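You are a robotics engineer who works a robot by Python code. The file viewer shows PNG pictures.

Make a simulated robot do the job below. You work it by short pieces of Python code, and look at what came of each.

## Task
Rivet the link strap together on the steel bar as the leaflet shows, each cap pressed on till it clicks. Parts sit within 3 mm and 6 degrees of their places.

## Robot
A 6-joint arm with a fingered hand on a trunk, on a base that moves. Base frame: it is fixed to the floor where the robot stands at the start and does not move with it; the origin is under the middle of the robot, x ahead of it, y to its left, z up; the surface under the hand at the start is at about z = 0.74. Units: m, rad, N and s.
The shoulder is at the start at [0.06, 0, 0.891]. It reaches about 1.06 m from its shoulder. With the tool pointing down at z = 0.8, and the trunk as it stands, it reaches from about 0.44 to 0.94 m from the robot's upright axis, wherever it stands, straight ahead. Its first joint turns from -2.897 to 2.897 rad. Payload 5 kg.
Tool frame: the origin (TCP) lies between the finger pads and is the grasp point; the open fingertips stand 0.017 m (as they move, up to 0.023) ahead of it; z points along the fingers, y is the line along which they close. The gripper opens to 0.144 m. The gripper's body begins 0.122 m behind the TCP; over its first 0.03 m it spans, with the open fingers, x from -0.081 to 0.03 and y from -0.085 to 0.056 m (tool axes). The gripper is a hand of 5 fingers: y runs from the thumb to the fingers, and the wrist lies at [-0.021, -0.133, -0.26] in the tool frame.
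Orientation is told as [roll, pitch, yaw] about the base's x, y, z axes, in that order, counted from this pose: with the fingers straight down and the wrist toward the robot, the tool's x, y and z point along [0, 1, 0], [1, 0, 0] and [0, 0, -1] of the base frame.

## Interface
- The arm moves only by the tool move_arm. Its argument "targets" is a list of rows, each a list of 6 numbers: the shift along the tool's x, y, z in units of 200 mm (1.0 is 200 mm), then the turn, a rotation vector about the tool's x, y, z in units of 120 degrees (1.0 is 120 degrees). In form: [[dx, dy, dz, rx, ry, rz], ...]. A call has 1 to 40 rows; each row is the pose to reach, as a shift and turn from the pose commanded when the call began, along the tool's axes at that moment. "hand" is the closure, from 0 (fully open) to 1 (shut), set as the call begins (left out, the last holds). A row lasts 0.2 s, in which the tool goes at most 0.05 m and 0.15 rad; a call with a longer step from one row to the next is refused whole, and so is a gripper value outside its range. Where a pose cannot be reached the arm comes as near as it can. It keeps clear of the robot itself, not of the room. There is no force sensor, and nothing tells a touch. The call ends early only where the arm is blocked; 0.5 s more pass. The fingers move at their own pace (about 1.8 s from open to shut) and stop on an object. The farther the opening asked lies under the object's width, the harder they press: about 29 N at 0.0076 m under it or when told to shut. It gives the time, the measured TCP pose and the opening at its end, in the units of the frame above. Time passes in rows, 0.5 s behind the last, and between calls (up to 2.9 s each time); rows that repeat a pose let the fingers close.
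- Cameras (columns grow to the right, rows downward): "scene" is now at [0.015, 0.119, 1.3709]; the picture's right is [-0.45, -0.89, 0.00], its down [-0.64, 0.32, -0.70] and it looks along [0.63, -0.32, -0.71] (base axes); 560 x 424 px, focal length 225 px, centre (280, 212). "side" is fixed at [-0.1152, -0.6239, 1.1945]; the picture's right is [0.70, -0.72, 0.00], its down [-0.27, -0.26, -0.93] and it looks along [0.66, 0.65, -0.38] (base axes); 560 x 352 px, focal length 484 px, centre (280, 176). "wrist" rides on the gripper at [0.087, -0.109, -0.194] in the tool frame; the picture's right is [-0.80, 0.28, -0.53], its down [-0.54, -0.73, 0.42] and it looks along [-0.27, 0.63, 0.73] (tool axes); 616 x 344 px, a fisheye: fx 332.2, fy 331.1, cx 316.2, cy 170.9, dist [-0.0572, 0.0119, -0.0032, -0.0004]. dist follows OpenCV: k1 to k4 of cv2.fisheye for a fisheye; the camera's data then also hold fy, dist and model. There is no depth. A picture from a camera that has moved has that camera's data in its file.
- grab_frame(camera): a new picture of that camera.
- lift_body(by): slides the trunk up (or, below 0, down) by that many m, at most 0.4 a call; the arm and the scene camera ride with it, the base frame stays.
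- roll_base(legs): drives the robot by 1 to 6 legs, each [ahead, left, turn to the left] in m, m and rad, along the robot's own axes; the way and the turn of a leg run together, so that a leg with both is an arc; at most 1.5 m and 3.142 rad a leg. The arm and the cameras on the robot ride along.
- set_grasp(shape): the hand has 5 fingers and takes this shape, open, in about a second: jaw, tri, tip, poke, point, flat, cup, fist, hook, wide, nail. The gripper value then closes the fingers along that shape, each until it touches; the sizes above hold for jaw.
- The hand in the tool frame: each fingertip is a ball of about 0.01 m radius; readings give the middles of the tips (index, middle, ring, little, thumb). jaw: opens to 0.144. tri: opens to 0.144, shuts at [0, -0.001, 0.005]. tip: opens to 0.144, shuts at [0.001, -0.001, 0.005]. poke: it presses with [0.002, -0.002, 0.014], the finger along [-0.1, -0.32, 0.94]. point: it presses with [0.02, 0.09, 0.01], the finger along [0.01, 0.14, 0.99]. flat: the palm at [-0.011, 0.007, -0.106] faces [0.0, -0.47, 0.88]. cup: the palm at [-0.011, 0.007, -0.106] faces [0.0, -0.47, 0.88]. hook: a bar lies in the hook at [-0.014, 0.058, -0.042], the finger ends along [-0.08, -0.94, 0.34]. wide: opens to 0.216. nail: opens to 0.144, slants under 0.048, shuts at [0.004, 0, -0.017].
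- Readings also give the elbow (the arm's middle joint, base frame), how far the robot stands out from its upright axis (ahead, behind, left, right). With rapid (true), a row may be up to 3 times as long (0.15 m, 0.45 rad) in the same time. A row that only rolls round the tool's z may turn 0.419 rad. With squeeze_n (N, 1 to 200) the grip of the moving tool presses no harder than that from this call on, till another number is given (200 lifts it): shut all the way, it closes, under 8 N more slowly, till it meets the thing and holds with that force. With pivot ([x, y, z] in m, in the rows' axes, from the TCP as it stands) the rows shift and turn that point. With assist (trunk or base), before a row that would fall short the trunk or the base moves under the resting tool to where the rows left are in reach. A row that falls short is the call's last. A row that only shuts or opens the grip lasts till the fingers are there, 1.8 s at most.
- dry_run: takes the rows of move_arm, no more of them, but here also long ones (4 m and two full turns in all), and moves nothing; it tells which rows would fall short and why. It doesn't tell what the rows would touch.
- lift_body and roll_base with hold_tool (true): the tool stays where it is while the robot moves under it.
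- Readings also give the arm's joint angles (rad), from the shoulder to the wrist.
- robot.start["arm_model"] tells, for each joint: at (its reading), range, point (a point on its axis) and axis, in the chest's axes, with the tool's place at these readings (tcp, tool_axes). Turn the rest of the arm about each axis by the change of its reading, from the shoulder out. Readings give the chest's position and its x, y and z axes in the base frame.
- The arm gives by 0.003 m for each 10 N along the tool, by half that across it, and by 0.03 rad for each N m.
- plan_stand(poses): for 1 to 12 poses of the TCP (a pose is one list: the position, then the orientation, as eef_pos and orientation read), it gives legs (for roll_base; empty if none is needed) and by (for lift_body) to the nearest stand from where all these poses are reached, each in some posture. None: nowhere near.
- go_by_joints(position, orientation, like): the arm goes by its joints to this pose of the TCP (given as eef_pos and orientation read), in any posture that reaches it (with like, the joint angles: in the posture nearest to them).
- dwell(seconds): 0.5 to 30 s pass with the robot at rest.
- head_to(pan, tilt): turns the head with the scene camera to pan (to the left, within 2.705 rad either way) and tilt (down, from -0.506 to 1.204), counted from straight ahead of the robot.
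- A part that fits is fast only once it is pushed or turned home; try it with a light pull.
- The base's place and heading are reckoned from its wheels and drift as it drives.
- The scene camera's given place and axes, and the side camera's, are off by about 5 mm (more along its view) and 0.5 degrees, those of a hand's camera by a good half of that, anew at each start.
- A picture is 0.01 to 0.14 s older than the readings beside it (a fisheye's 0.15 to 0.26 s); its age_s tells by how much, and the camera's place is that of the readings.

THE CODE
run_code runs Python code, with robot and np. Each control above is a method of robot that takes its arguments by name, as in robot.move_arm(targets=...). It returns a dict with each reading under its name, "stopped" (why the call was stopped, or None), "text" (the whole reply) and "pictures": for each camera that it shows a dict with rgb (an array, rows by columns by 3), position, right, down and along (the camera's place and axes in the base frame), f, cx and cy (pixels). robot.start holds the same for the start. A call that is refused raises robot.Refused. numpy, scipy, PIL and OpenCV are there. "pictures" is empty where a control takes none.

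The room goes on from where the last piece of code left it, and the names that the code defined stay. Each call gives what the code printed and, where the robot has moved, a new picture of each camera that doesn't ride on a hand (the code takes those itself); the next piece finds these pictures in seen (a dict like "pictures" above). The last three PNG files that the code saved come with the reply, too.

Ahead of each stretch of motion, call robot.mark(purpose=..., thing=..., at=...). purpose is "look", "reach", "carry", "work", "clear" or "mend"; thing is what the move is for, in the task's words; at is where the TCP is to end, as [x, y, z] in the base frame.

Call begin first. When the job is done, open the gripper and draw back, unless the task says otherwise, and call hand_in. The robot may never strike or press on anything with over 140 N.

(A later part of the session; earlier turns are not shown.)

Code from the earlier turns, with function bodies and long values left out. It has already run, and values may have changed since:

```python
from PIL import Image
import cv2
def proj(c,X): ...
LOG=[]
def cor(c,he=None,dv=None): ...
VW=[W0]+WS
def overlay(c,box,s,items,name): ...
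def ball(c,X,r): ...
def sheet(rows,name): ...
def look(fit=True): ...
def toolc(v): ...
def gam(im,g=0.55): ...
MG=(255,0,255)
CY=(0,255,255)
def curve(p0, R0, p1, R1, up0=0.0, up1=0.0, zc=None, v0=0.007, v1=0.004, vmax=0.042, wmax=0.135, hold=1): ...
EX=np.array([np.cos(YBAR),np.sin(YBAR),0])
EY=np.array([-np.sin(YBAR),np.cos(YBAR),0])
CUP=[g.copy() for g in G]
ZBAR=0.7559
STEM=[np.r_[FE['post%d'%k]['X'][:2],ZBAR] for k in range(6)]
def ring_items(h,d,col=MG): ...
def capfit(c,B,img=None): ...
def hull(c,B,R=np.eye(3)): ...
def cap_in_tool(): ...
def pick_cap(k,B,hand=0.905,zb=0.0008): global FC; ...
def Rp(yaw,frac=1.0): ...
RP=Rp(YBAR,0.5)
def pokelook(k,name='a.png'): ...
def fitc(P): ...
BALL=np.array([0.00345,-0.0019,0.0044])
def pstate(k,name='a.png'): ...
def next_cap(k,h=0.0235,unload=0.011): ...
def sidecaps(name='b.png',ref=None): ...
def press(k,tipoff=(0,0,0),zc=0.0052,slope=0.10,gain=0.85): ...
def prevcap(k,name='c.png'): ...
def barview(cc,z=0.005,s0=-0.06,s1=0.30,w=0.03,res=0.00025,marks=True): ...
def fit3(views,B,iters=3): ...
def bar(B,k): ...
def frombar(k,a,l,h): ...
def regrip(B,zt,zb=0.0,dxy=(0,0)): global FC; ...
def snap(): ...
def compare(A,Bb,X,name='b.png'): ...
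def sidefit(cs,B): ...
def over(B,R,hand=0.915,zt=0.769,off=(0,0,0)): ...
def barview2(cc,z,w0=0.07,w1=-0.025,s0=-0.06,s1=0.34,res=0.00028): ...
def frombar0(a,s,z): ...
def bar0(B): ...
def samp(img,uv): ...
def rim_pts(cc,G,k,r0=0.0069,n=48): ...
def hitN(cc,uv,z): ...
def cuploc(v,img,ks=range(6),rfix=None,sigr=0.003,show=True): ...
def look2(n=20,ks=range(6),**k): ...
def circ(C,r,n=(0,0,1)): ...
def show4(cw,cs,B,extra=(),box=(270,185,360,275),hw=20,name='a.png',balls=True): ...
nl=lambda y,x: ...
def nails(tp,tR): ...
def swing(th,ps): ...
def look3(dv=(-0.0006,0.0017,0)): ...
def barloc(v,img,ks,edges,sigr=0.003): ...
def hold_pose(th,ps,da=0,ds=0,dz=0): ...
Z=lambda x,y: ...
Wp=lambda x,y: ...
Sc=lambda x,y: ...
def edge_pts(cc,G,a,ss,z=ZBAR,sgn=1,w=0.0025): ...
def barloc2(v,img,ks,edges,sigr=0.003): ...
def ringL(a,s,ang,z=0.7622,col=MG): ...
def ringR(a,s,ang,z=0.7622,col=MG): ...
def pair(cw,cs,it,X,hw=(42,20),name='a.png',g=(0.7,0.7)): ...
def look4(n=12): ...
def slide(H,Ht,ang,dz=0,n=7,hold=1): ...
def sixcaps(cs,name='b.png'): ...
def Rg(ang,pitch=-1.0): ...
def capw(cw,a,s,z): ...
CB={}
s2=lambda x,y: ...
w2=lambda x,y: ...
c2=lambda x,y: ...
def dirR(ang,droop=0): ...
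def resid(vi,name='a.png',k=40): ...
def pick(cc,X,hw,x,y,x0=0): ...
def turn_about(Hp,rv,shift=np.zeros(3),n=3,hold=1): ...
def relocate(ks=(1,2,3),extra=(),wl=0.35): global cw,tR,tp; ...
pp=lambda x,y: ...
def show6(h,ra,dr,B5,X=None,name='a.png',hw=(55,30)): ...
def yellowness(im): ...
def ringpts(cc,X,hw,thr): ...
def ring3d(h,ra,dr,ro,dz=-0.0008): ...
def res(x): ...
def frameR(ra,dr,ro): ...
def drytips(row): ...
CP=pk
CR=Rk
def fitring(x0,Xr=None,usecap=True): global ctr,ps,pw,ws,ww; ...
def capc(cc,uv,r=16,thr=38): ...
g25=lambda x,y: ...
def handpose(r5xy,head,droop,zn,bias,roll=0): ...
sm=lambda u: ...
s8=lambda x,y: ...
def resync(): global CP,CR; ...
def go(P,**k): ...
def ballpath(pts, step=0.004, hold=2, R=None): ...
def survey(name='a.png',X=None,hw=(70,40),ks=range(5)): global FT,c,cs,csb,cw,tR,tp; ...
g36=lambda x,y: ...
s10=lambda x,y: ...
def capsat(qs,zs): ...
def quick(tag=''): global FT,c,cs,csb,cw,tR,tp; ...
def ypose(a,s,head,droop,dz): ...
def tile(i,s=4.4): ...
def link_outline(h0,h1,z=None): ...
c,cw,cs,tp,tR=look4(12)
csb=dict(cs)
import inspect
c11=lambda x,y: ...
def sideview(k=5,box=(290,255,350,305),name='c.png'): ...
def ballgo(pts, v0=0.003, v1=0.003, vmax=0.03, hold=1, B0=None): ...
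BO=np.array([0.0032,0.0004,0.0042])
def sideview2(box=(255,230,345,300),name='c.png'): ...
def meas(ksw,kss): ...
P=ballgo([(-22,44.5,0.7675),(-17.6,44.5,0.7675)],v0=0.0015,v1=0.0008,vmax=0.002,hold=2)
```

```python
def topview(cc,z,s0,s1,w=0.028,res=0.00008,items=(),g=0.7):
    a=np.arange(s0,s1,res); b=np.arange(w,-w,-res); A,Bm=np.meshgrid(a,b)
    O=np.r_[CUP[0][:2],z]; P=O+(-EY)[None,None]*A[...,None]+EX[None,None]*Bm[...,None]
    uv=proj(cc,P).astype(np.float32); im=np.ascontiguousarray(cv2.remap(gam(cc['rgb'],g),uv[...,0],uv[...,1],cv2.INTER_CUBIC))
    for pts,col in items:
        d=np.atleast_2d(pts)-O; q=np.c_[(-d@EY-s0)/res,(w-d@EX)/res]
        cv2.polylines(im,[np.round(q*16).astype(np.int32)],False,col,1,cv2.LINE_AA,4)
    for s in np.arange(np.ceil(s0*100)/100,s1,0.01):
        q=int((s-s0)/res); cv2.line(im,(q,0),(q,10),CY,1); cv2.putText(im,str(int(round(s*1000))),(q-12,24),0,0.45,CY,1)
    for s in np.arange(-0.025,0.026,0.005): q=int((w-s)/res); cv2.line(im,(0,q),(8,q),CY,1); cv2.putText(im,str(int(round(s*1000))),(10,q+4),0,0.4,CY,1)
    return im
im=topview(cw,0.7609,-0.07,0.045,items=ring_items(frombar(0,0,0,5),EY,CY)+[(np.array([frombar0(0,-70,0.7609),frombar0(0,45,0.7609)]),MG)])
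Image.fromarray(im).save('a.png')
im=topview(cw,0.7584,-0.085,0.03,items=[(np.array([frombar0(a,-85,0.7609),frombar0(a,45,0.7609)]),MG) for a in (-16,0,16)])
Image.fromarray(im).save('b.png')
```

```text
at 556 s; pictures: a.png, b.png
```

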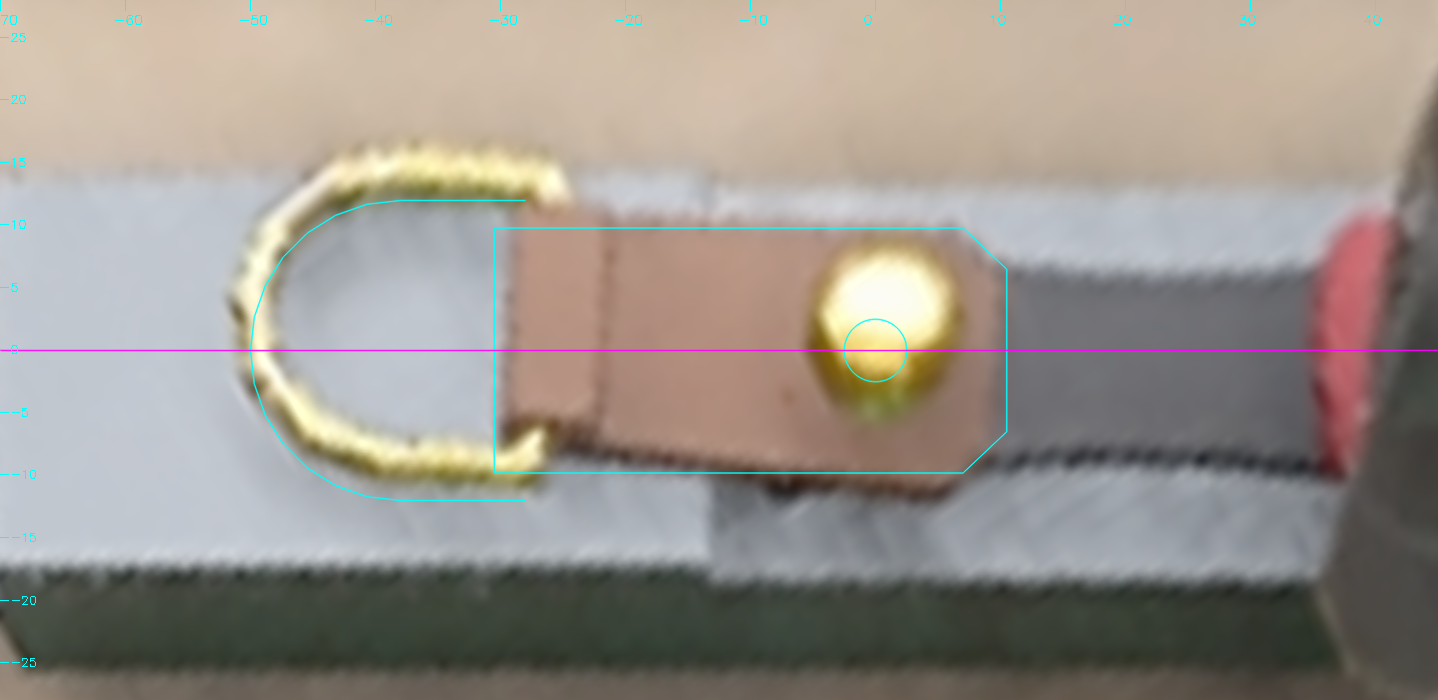

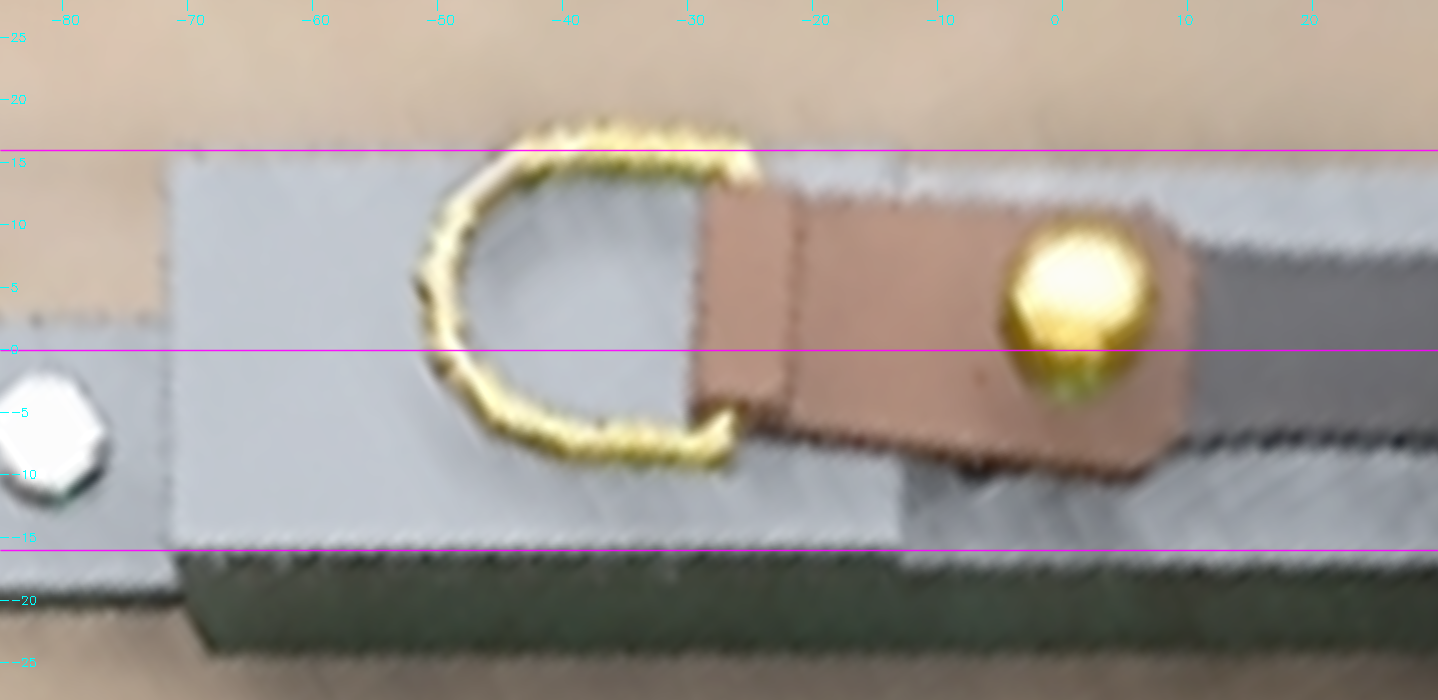

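```python
P=ballgo([(-22,45,0.7695),(-22,55,0.783),(-8,130,0.797),(20,235,0.797),(29.5,259,0.782),(30,260,0.7670)],v0=0.003,v1=0.003,vmax=0.04)
robot.mark(purpose='mend',thing='right ring end (square it)',at=[float(x) for x in P[-1][0]])
print(len(P))
r=go(P)
survey(); print('ball nominal',bar0(tp+tR@BO)); sideview2(box=(280,250,370,320))
im=topview(cw,0.7609,0.165,0.28,items=ring_items(frombar(5,0,0,5),-EY,CY)+[(np.array([frombar0(0,160,0.7609),frombar0(0,290,0.7609)]),MG)])
Image.fromarray(im).save('b.png')
```

```text
13
t 559.1 cmd [ 0.4046 -0.2593  0.7712] meas-cmd mm [-1.2 -1.   0.9] ori [0.001, 0.003, -0.229] cmd [ 0.     0.    -0.228] w 0.0  
view 236 n 111 + 0 dv [ 1.39  0.09  1.2   1.05 -1.43 -0.6 ] med px 0.42 
tool [ 403.93 -260.32  772.  ] bias [-0.7  -0.99  0.85] rot err mrad [3.9 1.8 1.5]
[ 0.0024 -0.0007  0.0043] ball [ 28.63 262.   767.71]
ball nominal [ 29.73 261.2  767.81]
at 559 s; pictures: scene, side, a.png, c.png, b.png
```

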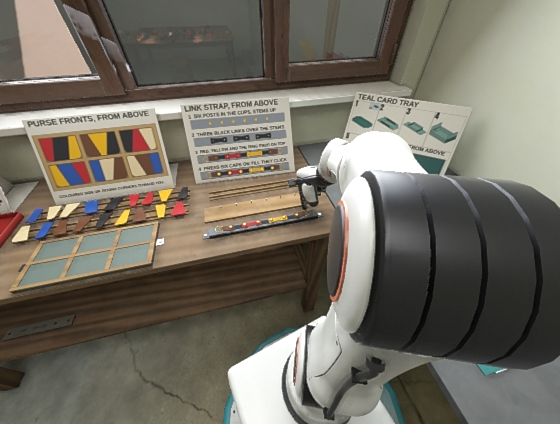

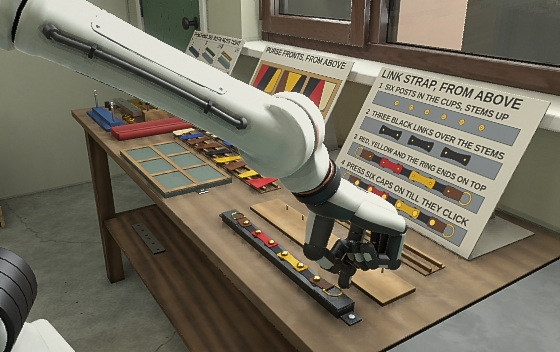

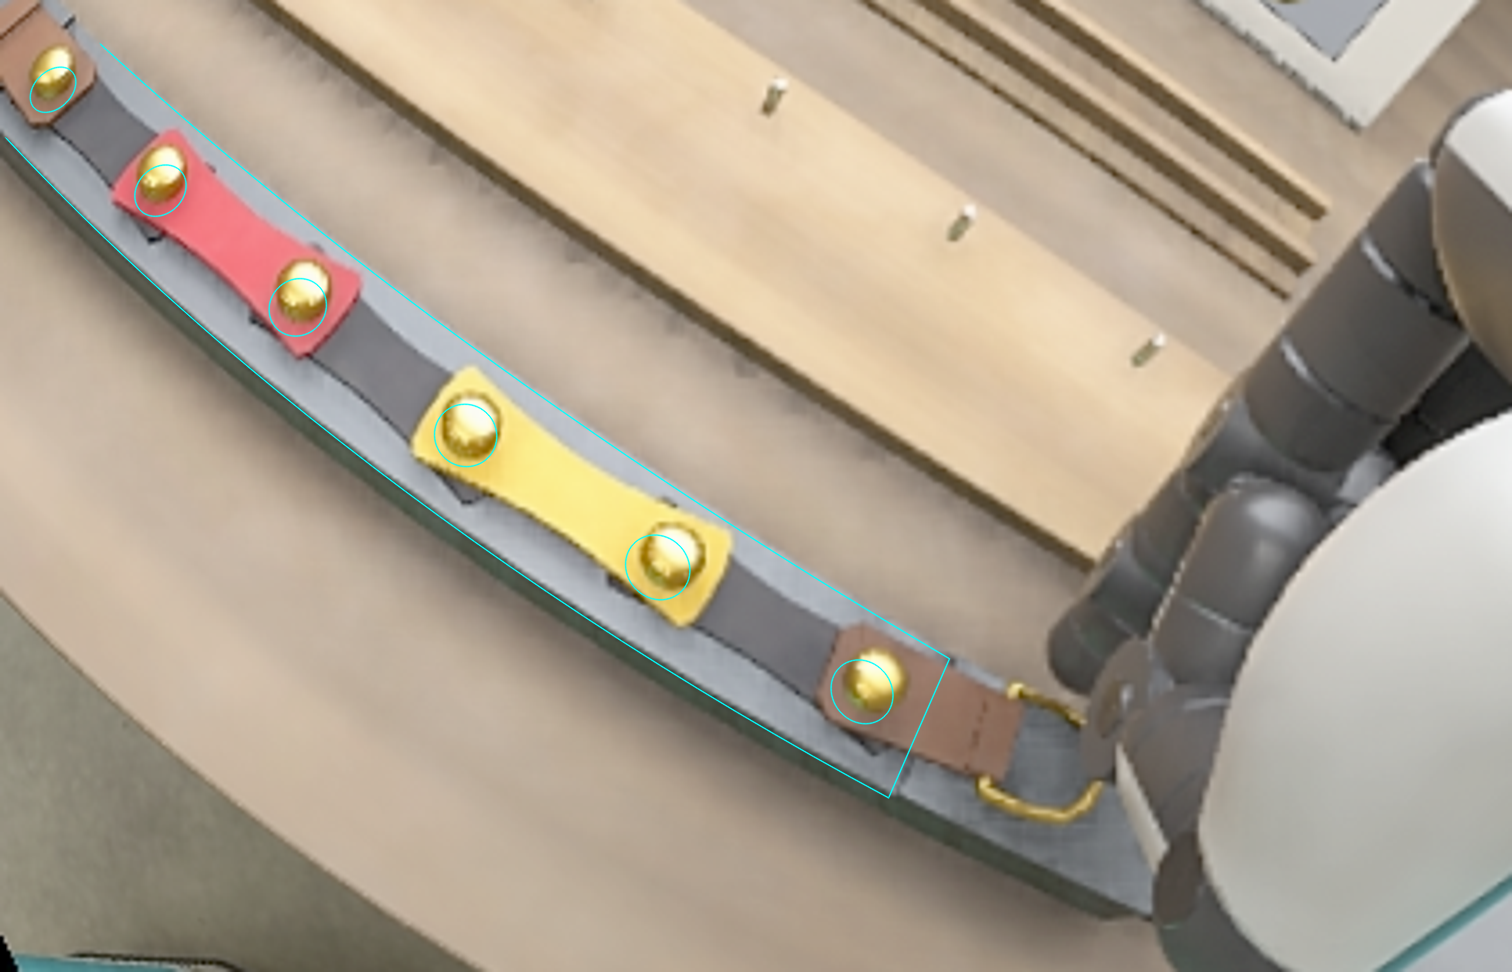

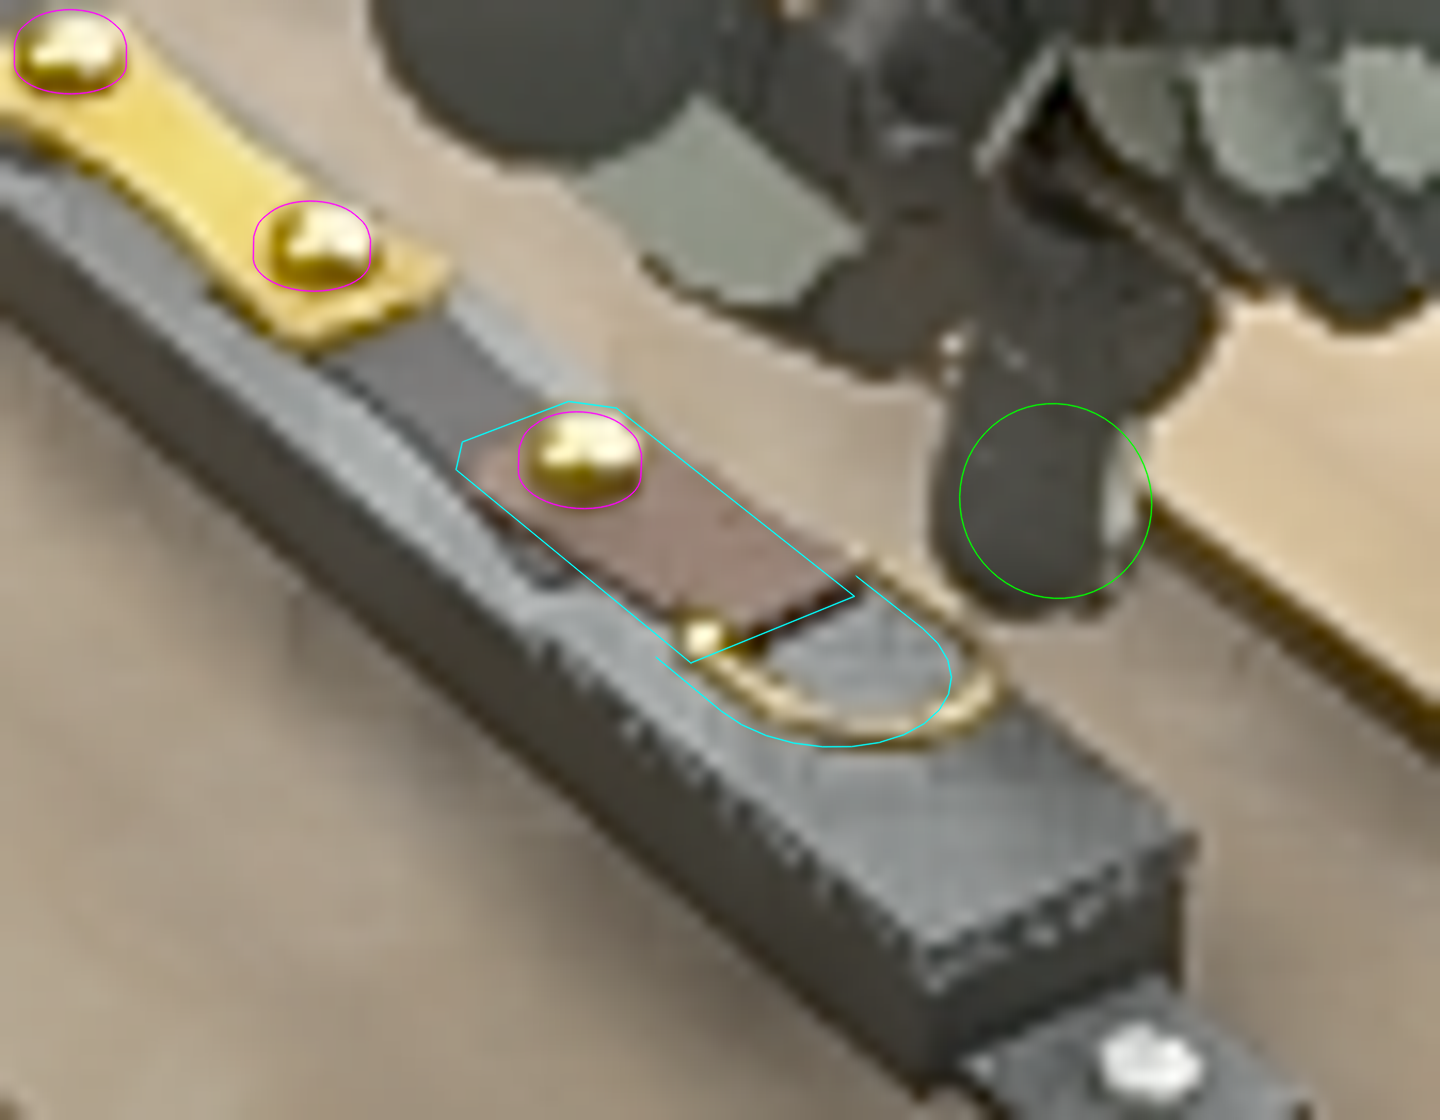

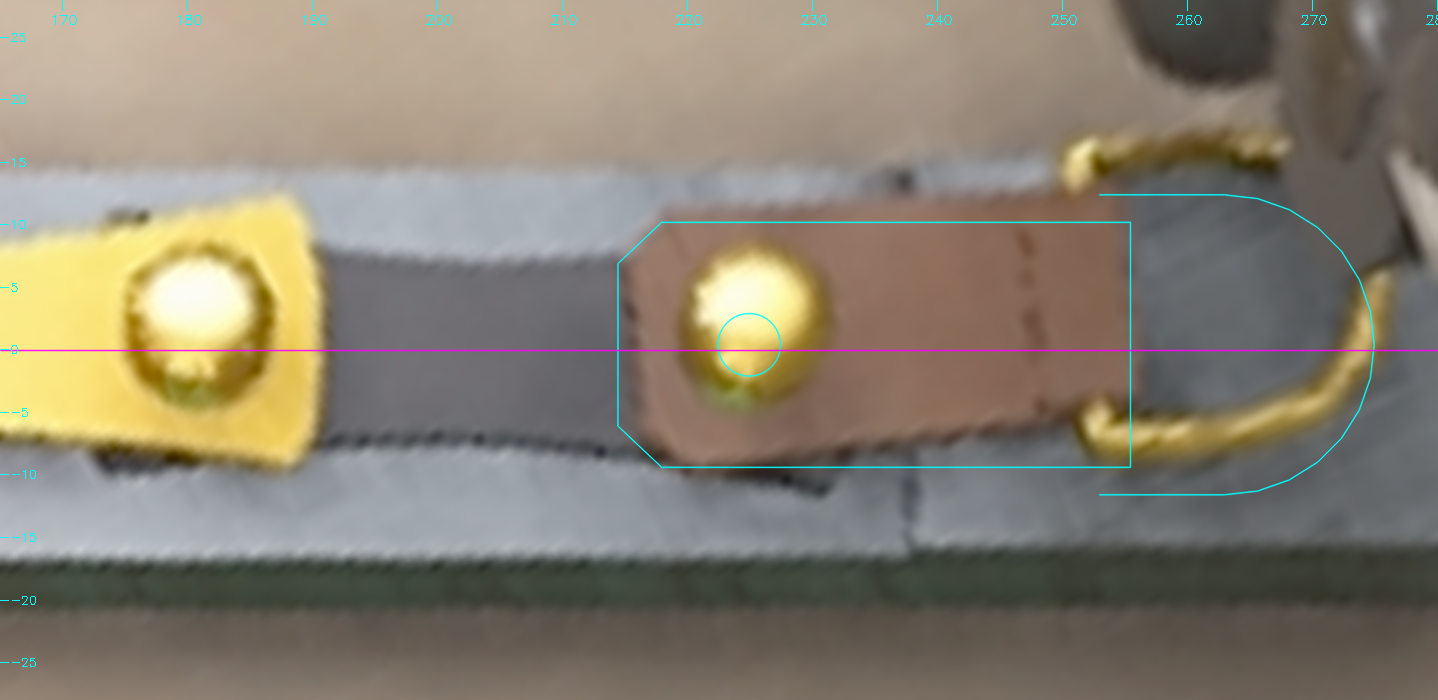

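```python
for k in range(6): CB[k]=frombar(k,0,0,5.0)
meas(range(6),[])
for k in (3,4,5): print('fit3',k+1,bar(fit3([(cw,1.0),(csb,1.0)],frombar(k,0,0,5.0)),k))
P=ballgo([(26,260,0.7678),(22.7,259.5,0.7678)],v0=0.0015,v1=0.0008,vmax=0.002,hold=2)
robot.mark(purpose='mend',thing='right ring end (square it)',at=[float(x) for x in P[-1][0]])
r=go(P)
survey(); print('ball nominal',bar0(tp+tR@BO)); sideview2(box=(280,250,370,320))
im=topview(cw,0.7609,0.165,0.28,items=ring_items(frombar(5,0,0,5),-EY,CY)+[(np.array([frombar0(0,160,0.7609),frombar0(0,290,0.7609)]),MG)])
Image.fromarray(im).save('b.png')
meas(range(6),[])
for k in (3,4,5): print('fit3',k+1,bar(fit3([(cw,1.0),(csb,1.0)],frombar(k,0,0,5.0)),k))
```

```text
0.7609 w1 [-0.05  1.62] n36 e0.37 | w2 [ 0.21 46.59] n37 e0.28 | w3 [ 0.65 91.42] n39 e0.38 | w4 [  0.2  135.81] n40 e0.25 | w5 [  1.54 180.87] n39 e0.27 | w6 [  0.34 225.08] n28 e0.26
0.7627 w1 [-0.73  3.21] n36 e0.4 | w2 [-0.91 45.96] n32 e0.56 | w3 [ 0.01 92.12] n39 e0.4 | w4 [ -0.12 134.01] n25 e0.61 | w5 [  0.84 180.84] n39 e0.25 | w6 [ -0.39 224.75] n27 e0.26
fit3 4 [ 0.02 -1.02  4.65]
fit3 5 [ 0.73 -1.16  4.75]
fit3 6 [ 0.03 -0.19  4.97]
t 560.6 cmd [ 0.3982 -0.2561  0.7711] meas-cmd mm [-0.1 -1.1 -0.5] ori [0.001, 0.001, -0.229] cmd [ 0.     0.    -0.228] w 0.0  
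view 237 n 114 + 0 dv [-0.81  0.09  0.14 -0.34 -0.48 -0.36] med px 0.41 
tool [ 396.79 -255.91  771.38] bias [-1.37  0.18  0.24] rot err mrad [1.4 3.4 0.4]
[ 0.0024 -0.0007  0.0043] ball [ 20.68 259.33 767.08]
ball nominal [ 21.78 258.53 767.18]
0.7609 w1 [-0.02  0.05] n34 e0.23 | w2 [ 0.27 45.12] n38 e0.23 | w3 [ 0.7 90.4] n39 e0.36 | w4 [  0.06 135.23] n40 e0.26 | w5 [  1.48 180.62] n39 e0.22 | w6 [  0.2  224.93] n30 e0.29
0.7627 w1 [-0.79  1.61] n34 e0.25 | w2 [-0.49 46.25] n37 e0.36 | w3 [-0.01 91.1 ] n40 e0.25 | w4 [ -0.71 135.61] n40 e0.24 | w5 [  0.84 180.51] n40 e0.24 | w6 [ -0.65 224.6 ] n30 e0.29
fit3 4 [ 0.17 -0.34  4.01]
fit3 5 [ 0.7  -1.01  4.7 ]
fit3 6 [-0.19 -0.05  4.91]
at 561 s; pictures: scene, side, a.png, c.png, b.png
```

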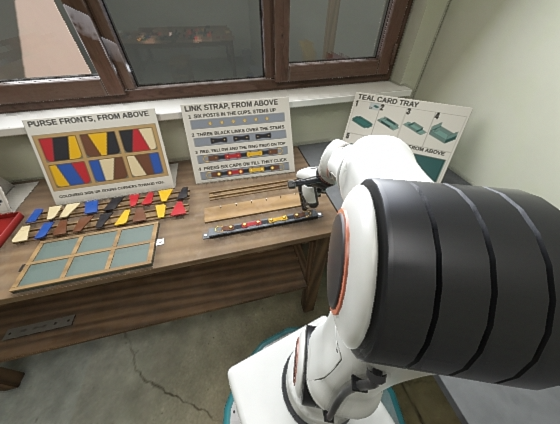

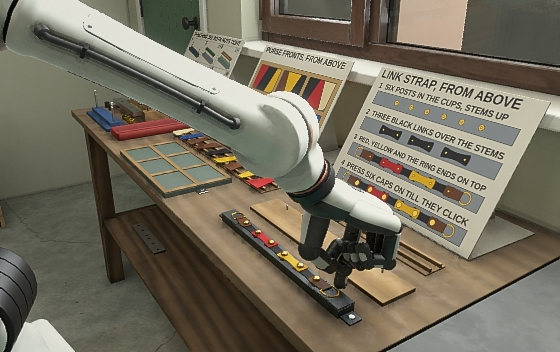

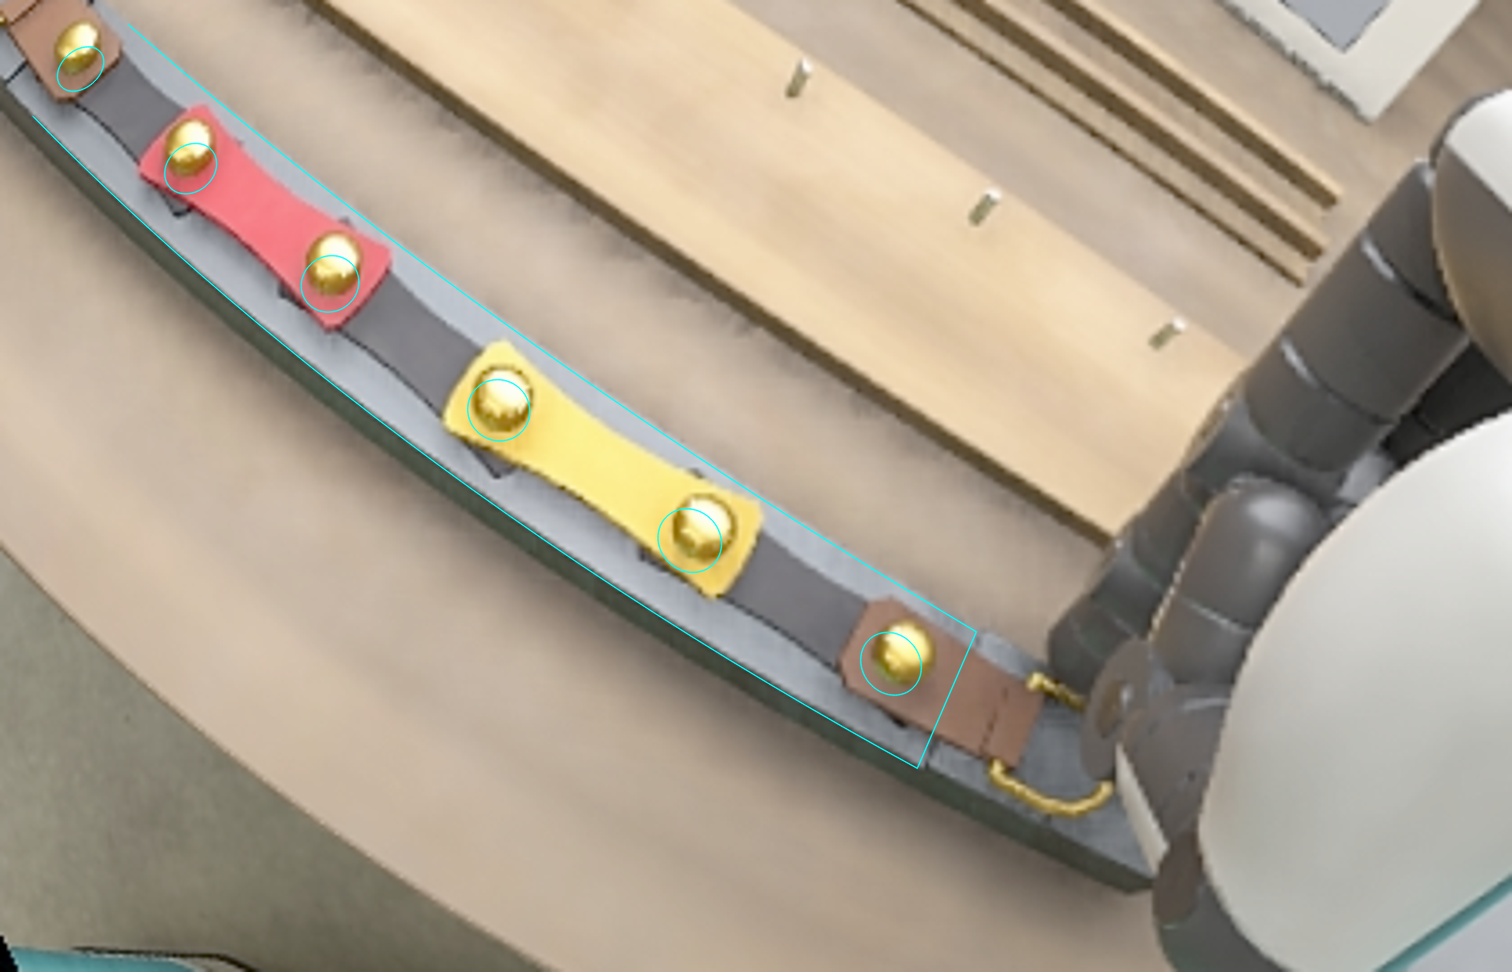

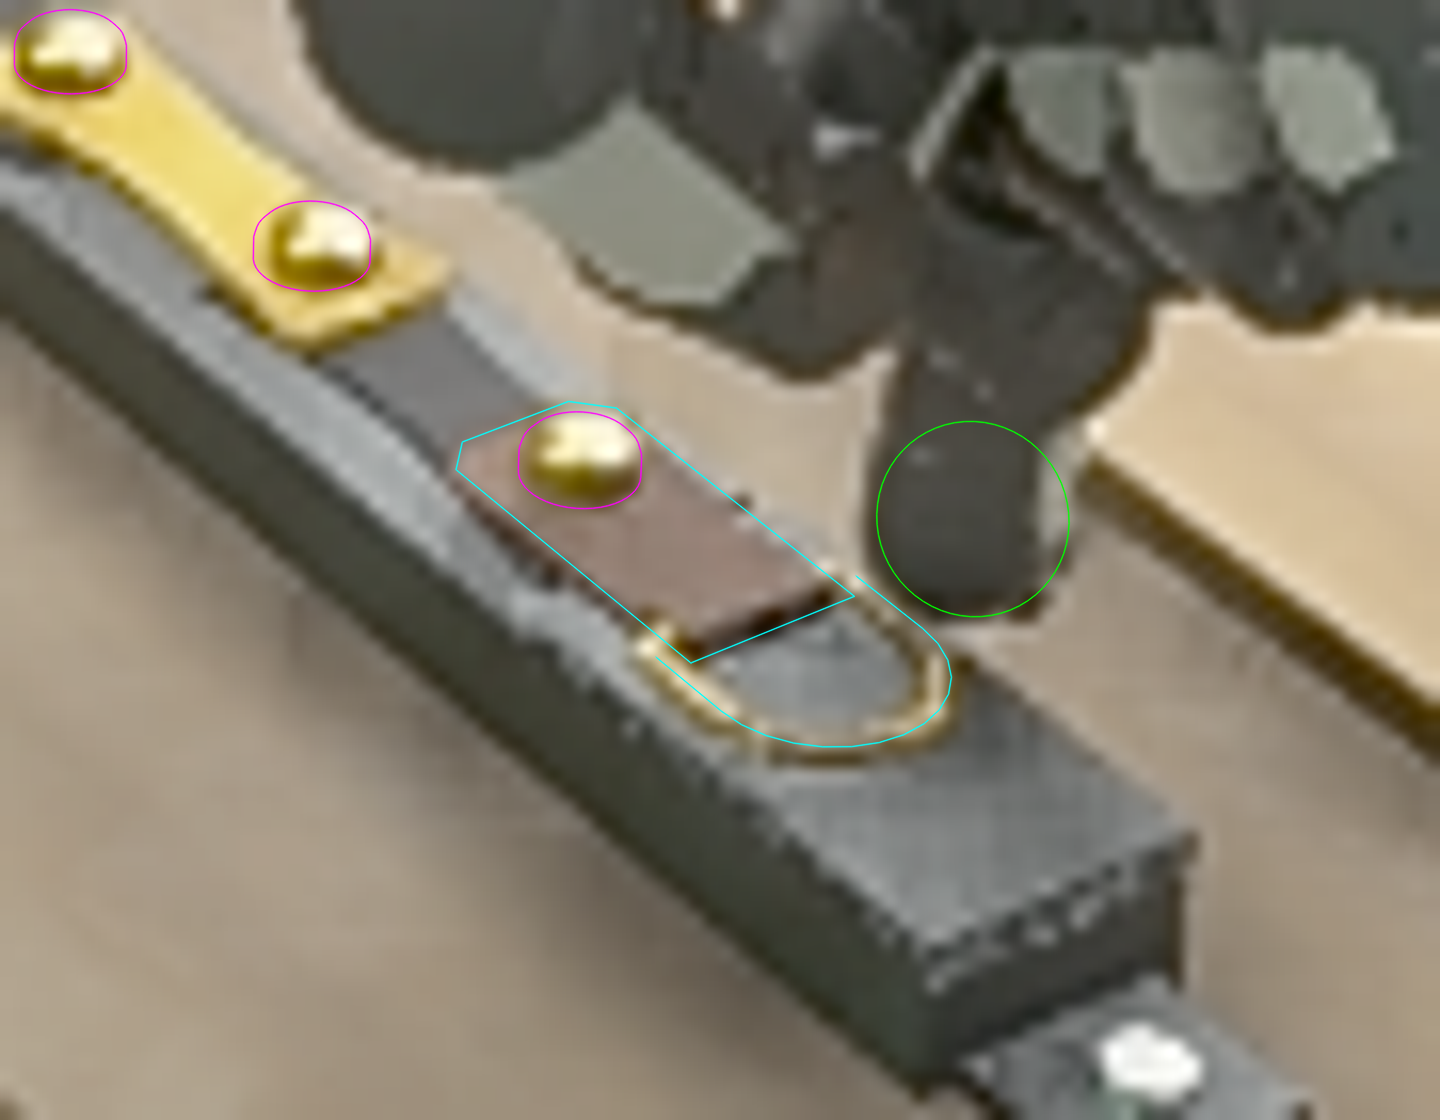

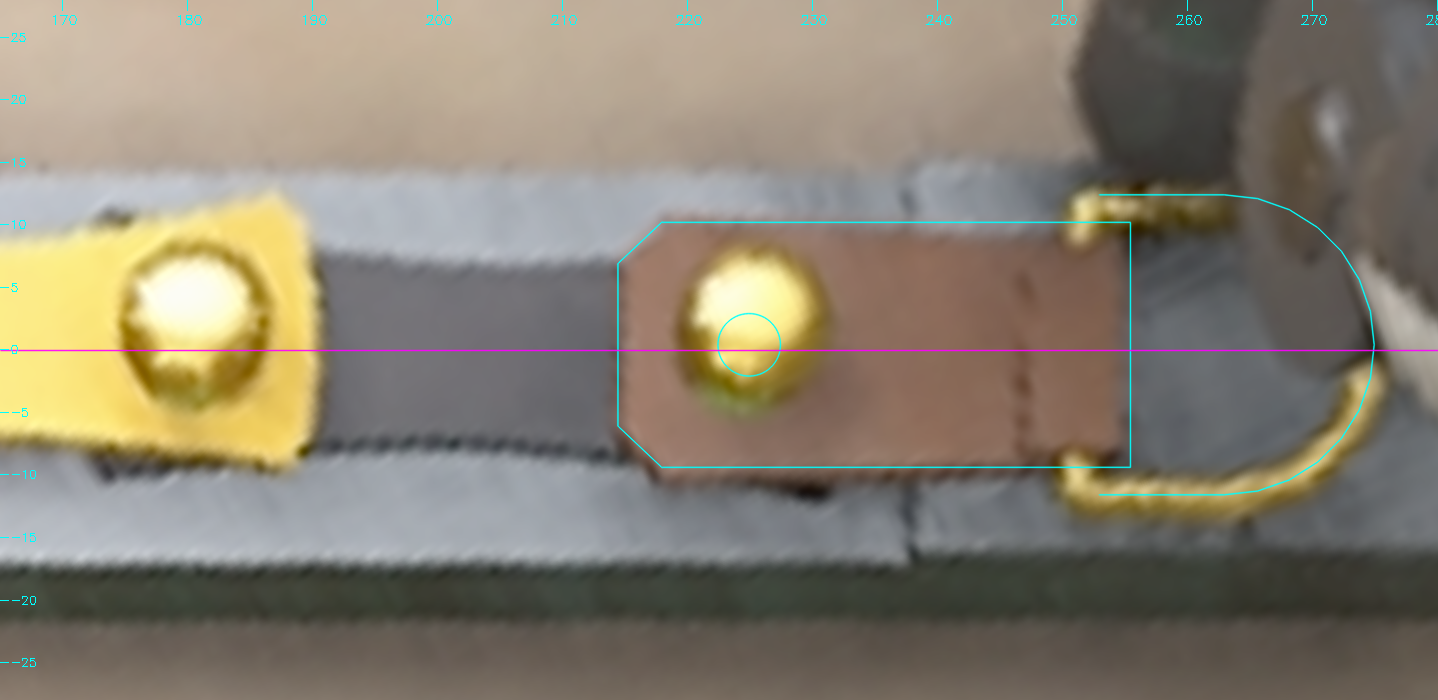

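```python
print(type(VW),len(VW),VW[-1].keys() if isinstance(VW[-1],dict) else type(VW[-1]))
print([bar(s_,k) for k,s_ in enumerate(STEM)] if not isinstance(STEM,dict) else {k:bar(v,k) for k,v in STEM.items()})
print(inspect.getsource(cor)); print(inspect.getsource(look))
for e in LOG:
    if e.get('shape')=='poke' and e['t']<280 and 'CP' in e: print(e['t'],bar0(e['CP']+e['CR']@BALL),np.round((np.array(e['eef_pos'])-e['CP'])*1000,1),np.array(e['fingertips'][0])*1000)
for i,v in enumerate(VW):
    if 95<i<140: print(i,v.get('t'),np.round(v['position'],3),end=' ; ')
```

```text
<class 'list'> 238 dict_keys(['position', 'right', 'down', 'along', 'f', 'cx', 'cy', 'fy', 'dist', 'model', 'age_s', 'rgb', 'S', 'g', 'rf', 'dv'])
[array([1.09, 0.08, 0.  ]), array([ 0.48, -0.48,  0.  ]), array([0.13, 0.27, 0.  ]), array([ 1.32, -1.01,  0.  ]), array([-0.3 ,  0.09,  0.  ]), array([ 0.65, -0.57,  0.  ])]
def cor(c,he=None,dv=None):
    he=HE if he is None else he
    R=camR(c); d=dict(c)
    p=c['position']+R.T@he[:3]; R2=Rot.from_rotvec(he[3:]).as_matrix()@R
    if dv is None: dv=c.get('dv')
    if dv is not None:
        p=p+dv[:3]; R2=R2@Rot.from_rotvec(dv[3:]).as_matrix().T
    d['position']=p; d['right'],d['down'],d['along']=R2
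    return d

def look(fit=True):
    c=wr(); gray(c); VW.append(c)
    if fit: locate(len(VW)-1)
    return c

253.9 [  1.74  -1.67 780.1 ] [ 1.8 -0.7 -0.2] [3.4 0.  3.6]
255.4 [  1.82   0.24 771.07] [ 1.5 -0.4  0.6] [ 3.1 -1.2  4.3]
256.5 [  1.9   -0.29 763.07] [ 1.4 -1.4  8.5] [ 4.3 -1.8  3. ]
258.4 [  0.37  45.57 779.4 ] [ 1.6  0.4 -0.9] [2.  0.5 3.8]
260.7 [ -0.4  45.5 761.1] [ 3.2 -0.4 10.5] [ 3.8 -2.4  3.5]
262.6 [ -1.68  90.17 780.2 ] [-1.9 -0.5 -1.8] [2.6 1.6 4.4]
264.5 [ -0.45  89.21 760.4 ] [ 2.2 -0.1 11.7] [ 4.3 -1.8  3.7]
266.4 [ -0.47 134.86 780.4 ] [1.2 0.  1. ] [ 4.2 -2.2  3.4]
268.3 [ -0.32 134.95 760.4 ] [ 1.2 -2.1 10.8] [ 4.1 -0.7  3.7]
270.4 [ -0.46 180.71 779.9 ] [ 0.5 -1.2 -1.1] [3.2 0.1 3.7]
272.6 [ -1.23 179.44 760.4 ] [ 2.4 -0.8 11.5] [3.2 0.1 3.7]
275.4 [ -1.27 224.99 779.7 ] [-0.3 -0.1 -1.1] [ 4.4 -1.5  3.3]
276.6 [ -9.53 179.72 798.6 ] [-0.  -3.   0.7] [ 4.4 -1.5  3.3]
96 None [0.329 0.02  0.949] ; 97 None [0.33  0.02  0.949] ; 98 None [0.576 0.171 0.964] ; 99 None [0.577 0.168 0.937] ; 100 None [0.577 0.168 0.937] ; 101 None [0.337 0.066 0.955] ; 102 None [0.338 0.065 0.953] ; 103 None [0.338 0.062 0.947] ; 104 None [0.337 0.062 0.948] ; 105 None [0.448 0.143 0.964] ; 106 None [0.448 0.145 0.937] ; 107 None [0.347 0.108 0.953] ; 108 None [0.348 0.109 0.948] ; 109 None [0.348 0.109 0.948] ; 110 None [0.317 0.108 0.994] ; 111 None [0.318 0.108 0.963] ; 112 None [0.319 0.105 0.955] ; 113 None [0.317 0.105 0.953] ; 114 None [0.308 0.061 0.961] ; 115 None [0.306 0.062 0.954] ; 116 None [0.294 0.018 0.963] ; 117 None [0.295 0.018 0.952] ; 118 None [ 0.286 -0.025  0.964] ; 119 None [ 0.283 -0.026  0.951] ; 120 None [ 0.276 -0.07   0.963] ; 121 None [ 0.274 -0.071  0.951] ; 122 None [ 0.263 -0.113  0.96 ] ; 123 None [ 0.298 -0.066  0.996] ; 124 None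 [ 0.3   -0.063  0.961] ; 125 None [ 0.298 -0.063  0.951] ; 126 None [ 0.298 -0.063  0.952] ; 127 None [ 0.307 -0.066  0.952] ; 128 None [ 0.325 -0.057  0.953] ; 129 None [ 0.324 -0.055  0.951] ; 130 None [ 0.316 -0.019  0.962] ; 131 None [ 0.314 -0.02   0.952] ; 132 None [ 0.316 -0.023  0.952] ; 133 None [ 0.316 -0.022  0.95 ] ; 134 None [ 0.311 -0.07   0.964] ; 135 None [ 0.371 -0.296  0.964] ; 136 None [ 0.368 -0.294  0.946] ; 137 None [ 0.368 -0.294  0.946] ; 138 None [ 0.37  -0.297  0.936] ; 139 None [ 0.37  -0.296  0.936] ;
at 561 s; pictures: none, as the robot has not moved
```

```python
STEM[5]=frombar(5,0.0,-0.1,0); print(bar0(STEM[5]))
tgt=STEM[5]+[0,0,0.0235]-RP@BALL-np.array([0.0,0.0,-0.0003])
robot.mark(purpose='reach',thing='cap 6',at=[float(x) for x in STEM[5]+[0,0,0.0206]-RP@BALL])
a=CP+0.002*EX+[0,0,0.004]
P=[(a,CR)]+curve(a,CR,tgt,RP,up0=0.012,up1=0.004,zc=tgt[2]+0.010,v0=0.006,v1=0.003,hold=2)
r=go(P)
d=pstate(5); print(bar0(STEM[5]+d))
```

```text
[  0.46 225.   755.9 ]
t 562.5 cmd [ 0.385  -0.2192  0.7842] meas-cmd mm [-1.8 -1.   1. ] ori [0.051, -0.162, -0.233] cmd [ 0.052 -0.163 -0.232] w 0.0  
view 238 n 217 + 0 dv [-0.58  0.85  0.64 -0.92 -0.42  0.25] med px 0.11 
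tool [ 383.28 -219.34  784.18] bias [-1.71 -0.1   0.01] rot err mrad [0.5 1.6 0.3]
tip [0.0024, -0.0007, 0.0043] ball - stem foot [-1.72 -0.09 23.81] force ~ 1.0 N
[ -1.2  225.48 779.71]
at 563 s; pictures: scene, side, a.png
```

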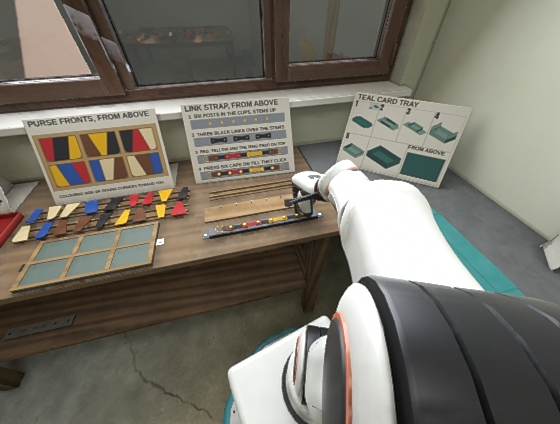

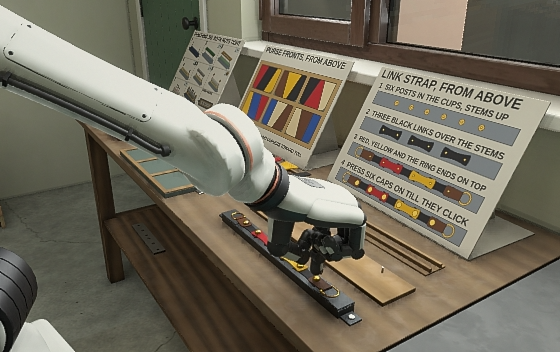

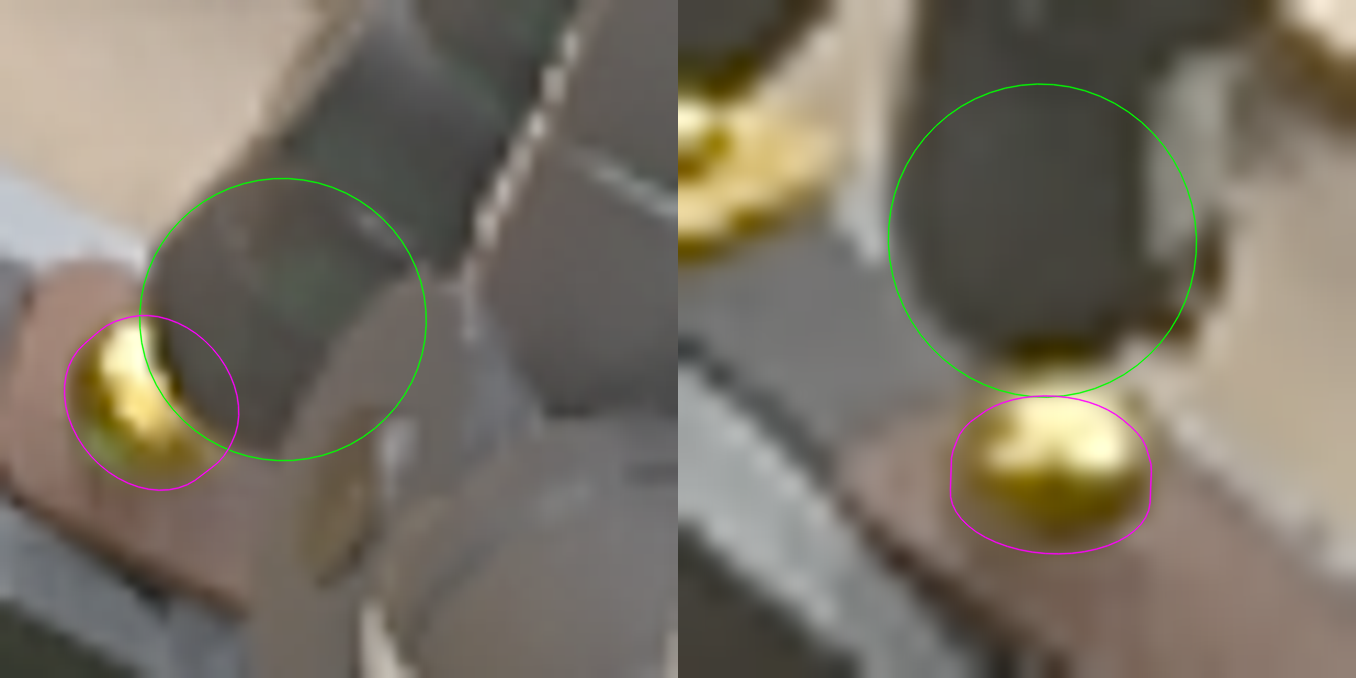

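```python
ims=[]
for i in (112,113,114,115,116,117,118,119,120,121,122,238):
    v=VW[i]; cc=dict(cor(v)); cc['rgb']=gam(v['rgb'],0.6); p_,R_=toolc(v); W=p_+R_@BALL
    k=int(np.argmin([np.linalg.norm((W-s_)[:2]) for s_ in STEM]))
    im=overlay(cc,(282,218,324,262),8.5,[(ball(cc,W,0.0091),(0,255,0)),(hull(cc,STEM[k]+[0,0,.005]),MG)],None)
    cv2.putText(im,f'{i} k{k+1} {np.round((W-STEM[k])*1000,1)}',(3,14),0,0.5,(255,255,0),1); ims.append(im)
sheet([ims[0:4],ims[4:8],ims[8:12]],'a.png')
```

```text
at 563 s; pictures: a.png
```

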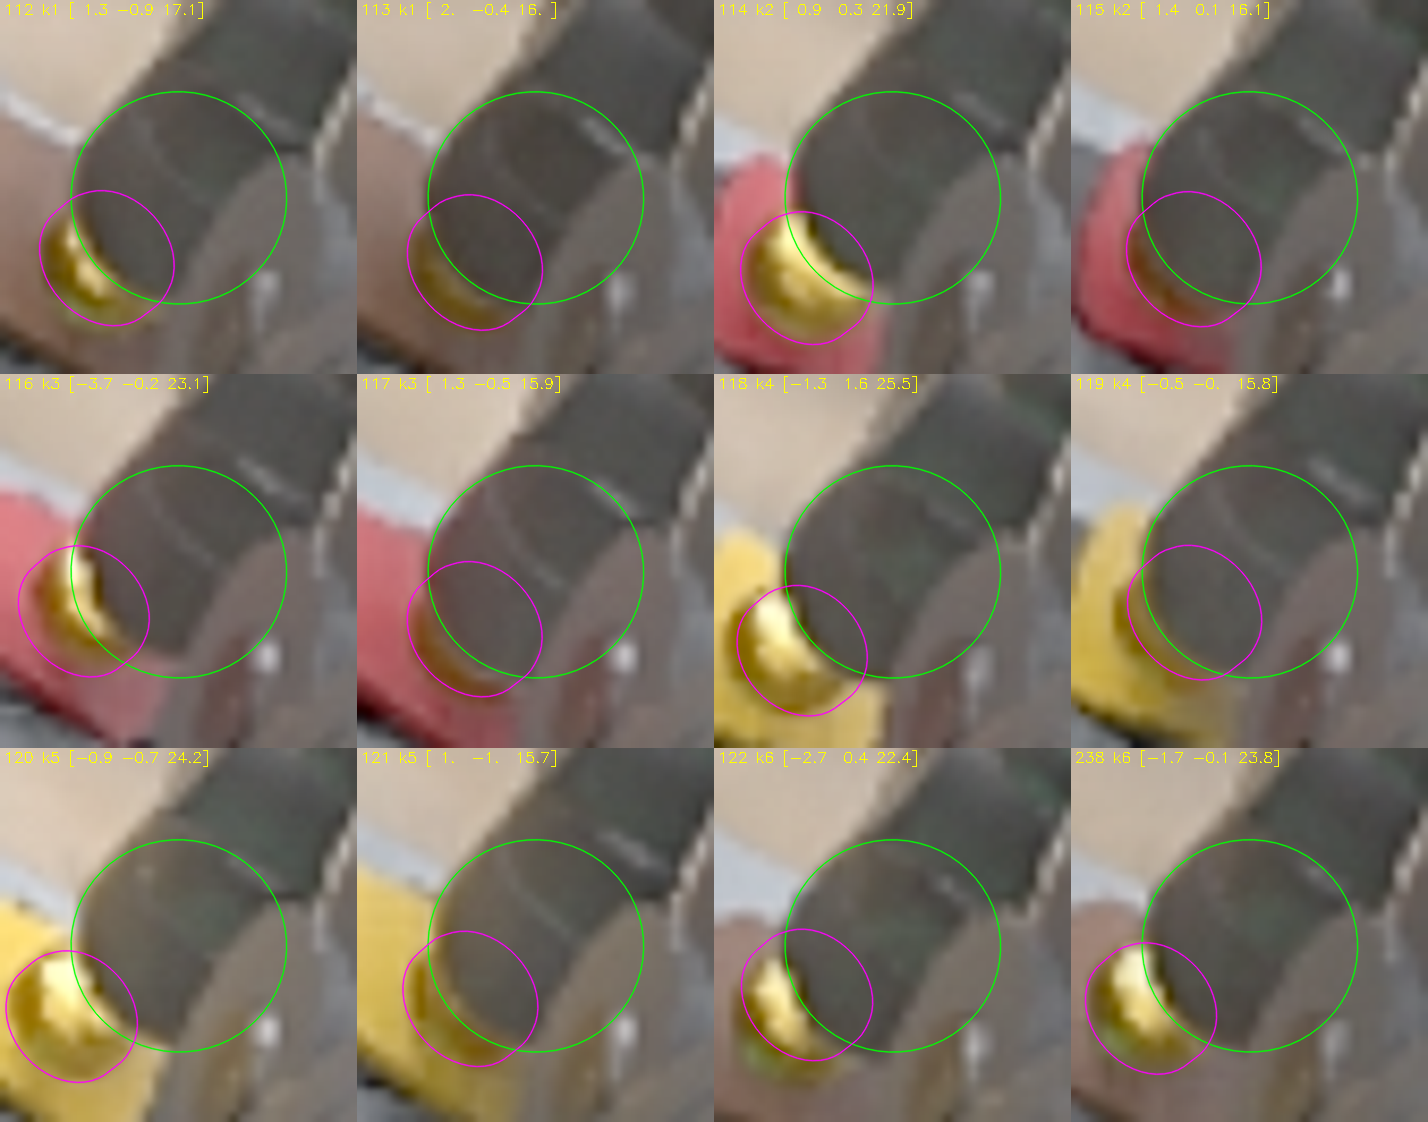

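```python
ims=[]
for i in (92,95,98,101,104,105,107,109,110):
    v=VW[i]; im=gam(v['rgb'],0.7).copy(); cv2.putText(im,f"{i} t={v['S']['t']}",(3,14),0,0.5,(255,255,0),1); ims.append(im)
sheet([ims[0:3],ims[3:6],ims[6:9]],'a.png')
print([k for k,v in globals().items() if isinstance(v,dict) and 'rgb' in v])
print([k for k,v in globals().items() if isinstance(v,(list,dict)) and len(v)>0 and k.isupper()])
import os; print(os.listdir('.'))
```

```text
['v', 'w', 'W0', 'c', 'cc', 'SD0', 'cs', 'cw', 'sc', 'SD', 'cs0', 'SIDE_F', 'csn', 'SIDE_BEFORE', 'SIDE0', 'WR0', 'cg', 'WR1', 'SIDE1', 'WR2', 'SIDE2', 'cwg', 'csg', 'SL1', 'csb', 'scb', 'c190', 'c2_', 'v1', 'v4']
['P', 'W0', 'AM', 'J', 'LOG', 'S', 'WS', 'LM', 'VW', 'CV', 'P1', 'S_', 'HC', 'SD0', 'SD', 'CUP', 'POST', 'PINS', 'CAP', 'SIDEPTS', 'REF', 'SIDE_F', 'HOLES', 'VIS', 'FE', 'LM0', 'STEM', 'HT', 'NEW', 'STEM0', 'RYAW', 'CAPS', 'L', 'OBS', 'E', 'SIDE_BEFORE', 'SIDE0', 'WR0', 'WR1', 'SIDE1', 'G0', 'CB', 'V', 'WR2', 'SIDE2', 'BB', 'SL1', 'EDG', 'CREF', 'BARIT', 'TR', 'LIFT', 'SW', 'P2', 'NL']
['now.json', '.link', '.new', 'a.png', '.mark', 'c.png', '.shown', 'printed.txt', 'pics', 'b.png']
at 563 s; pictures: a.png
```

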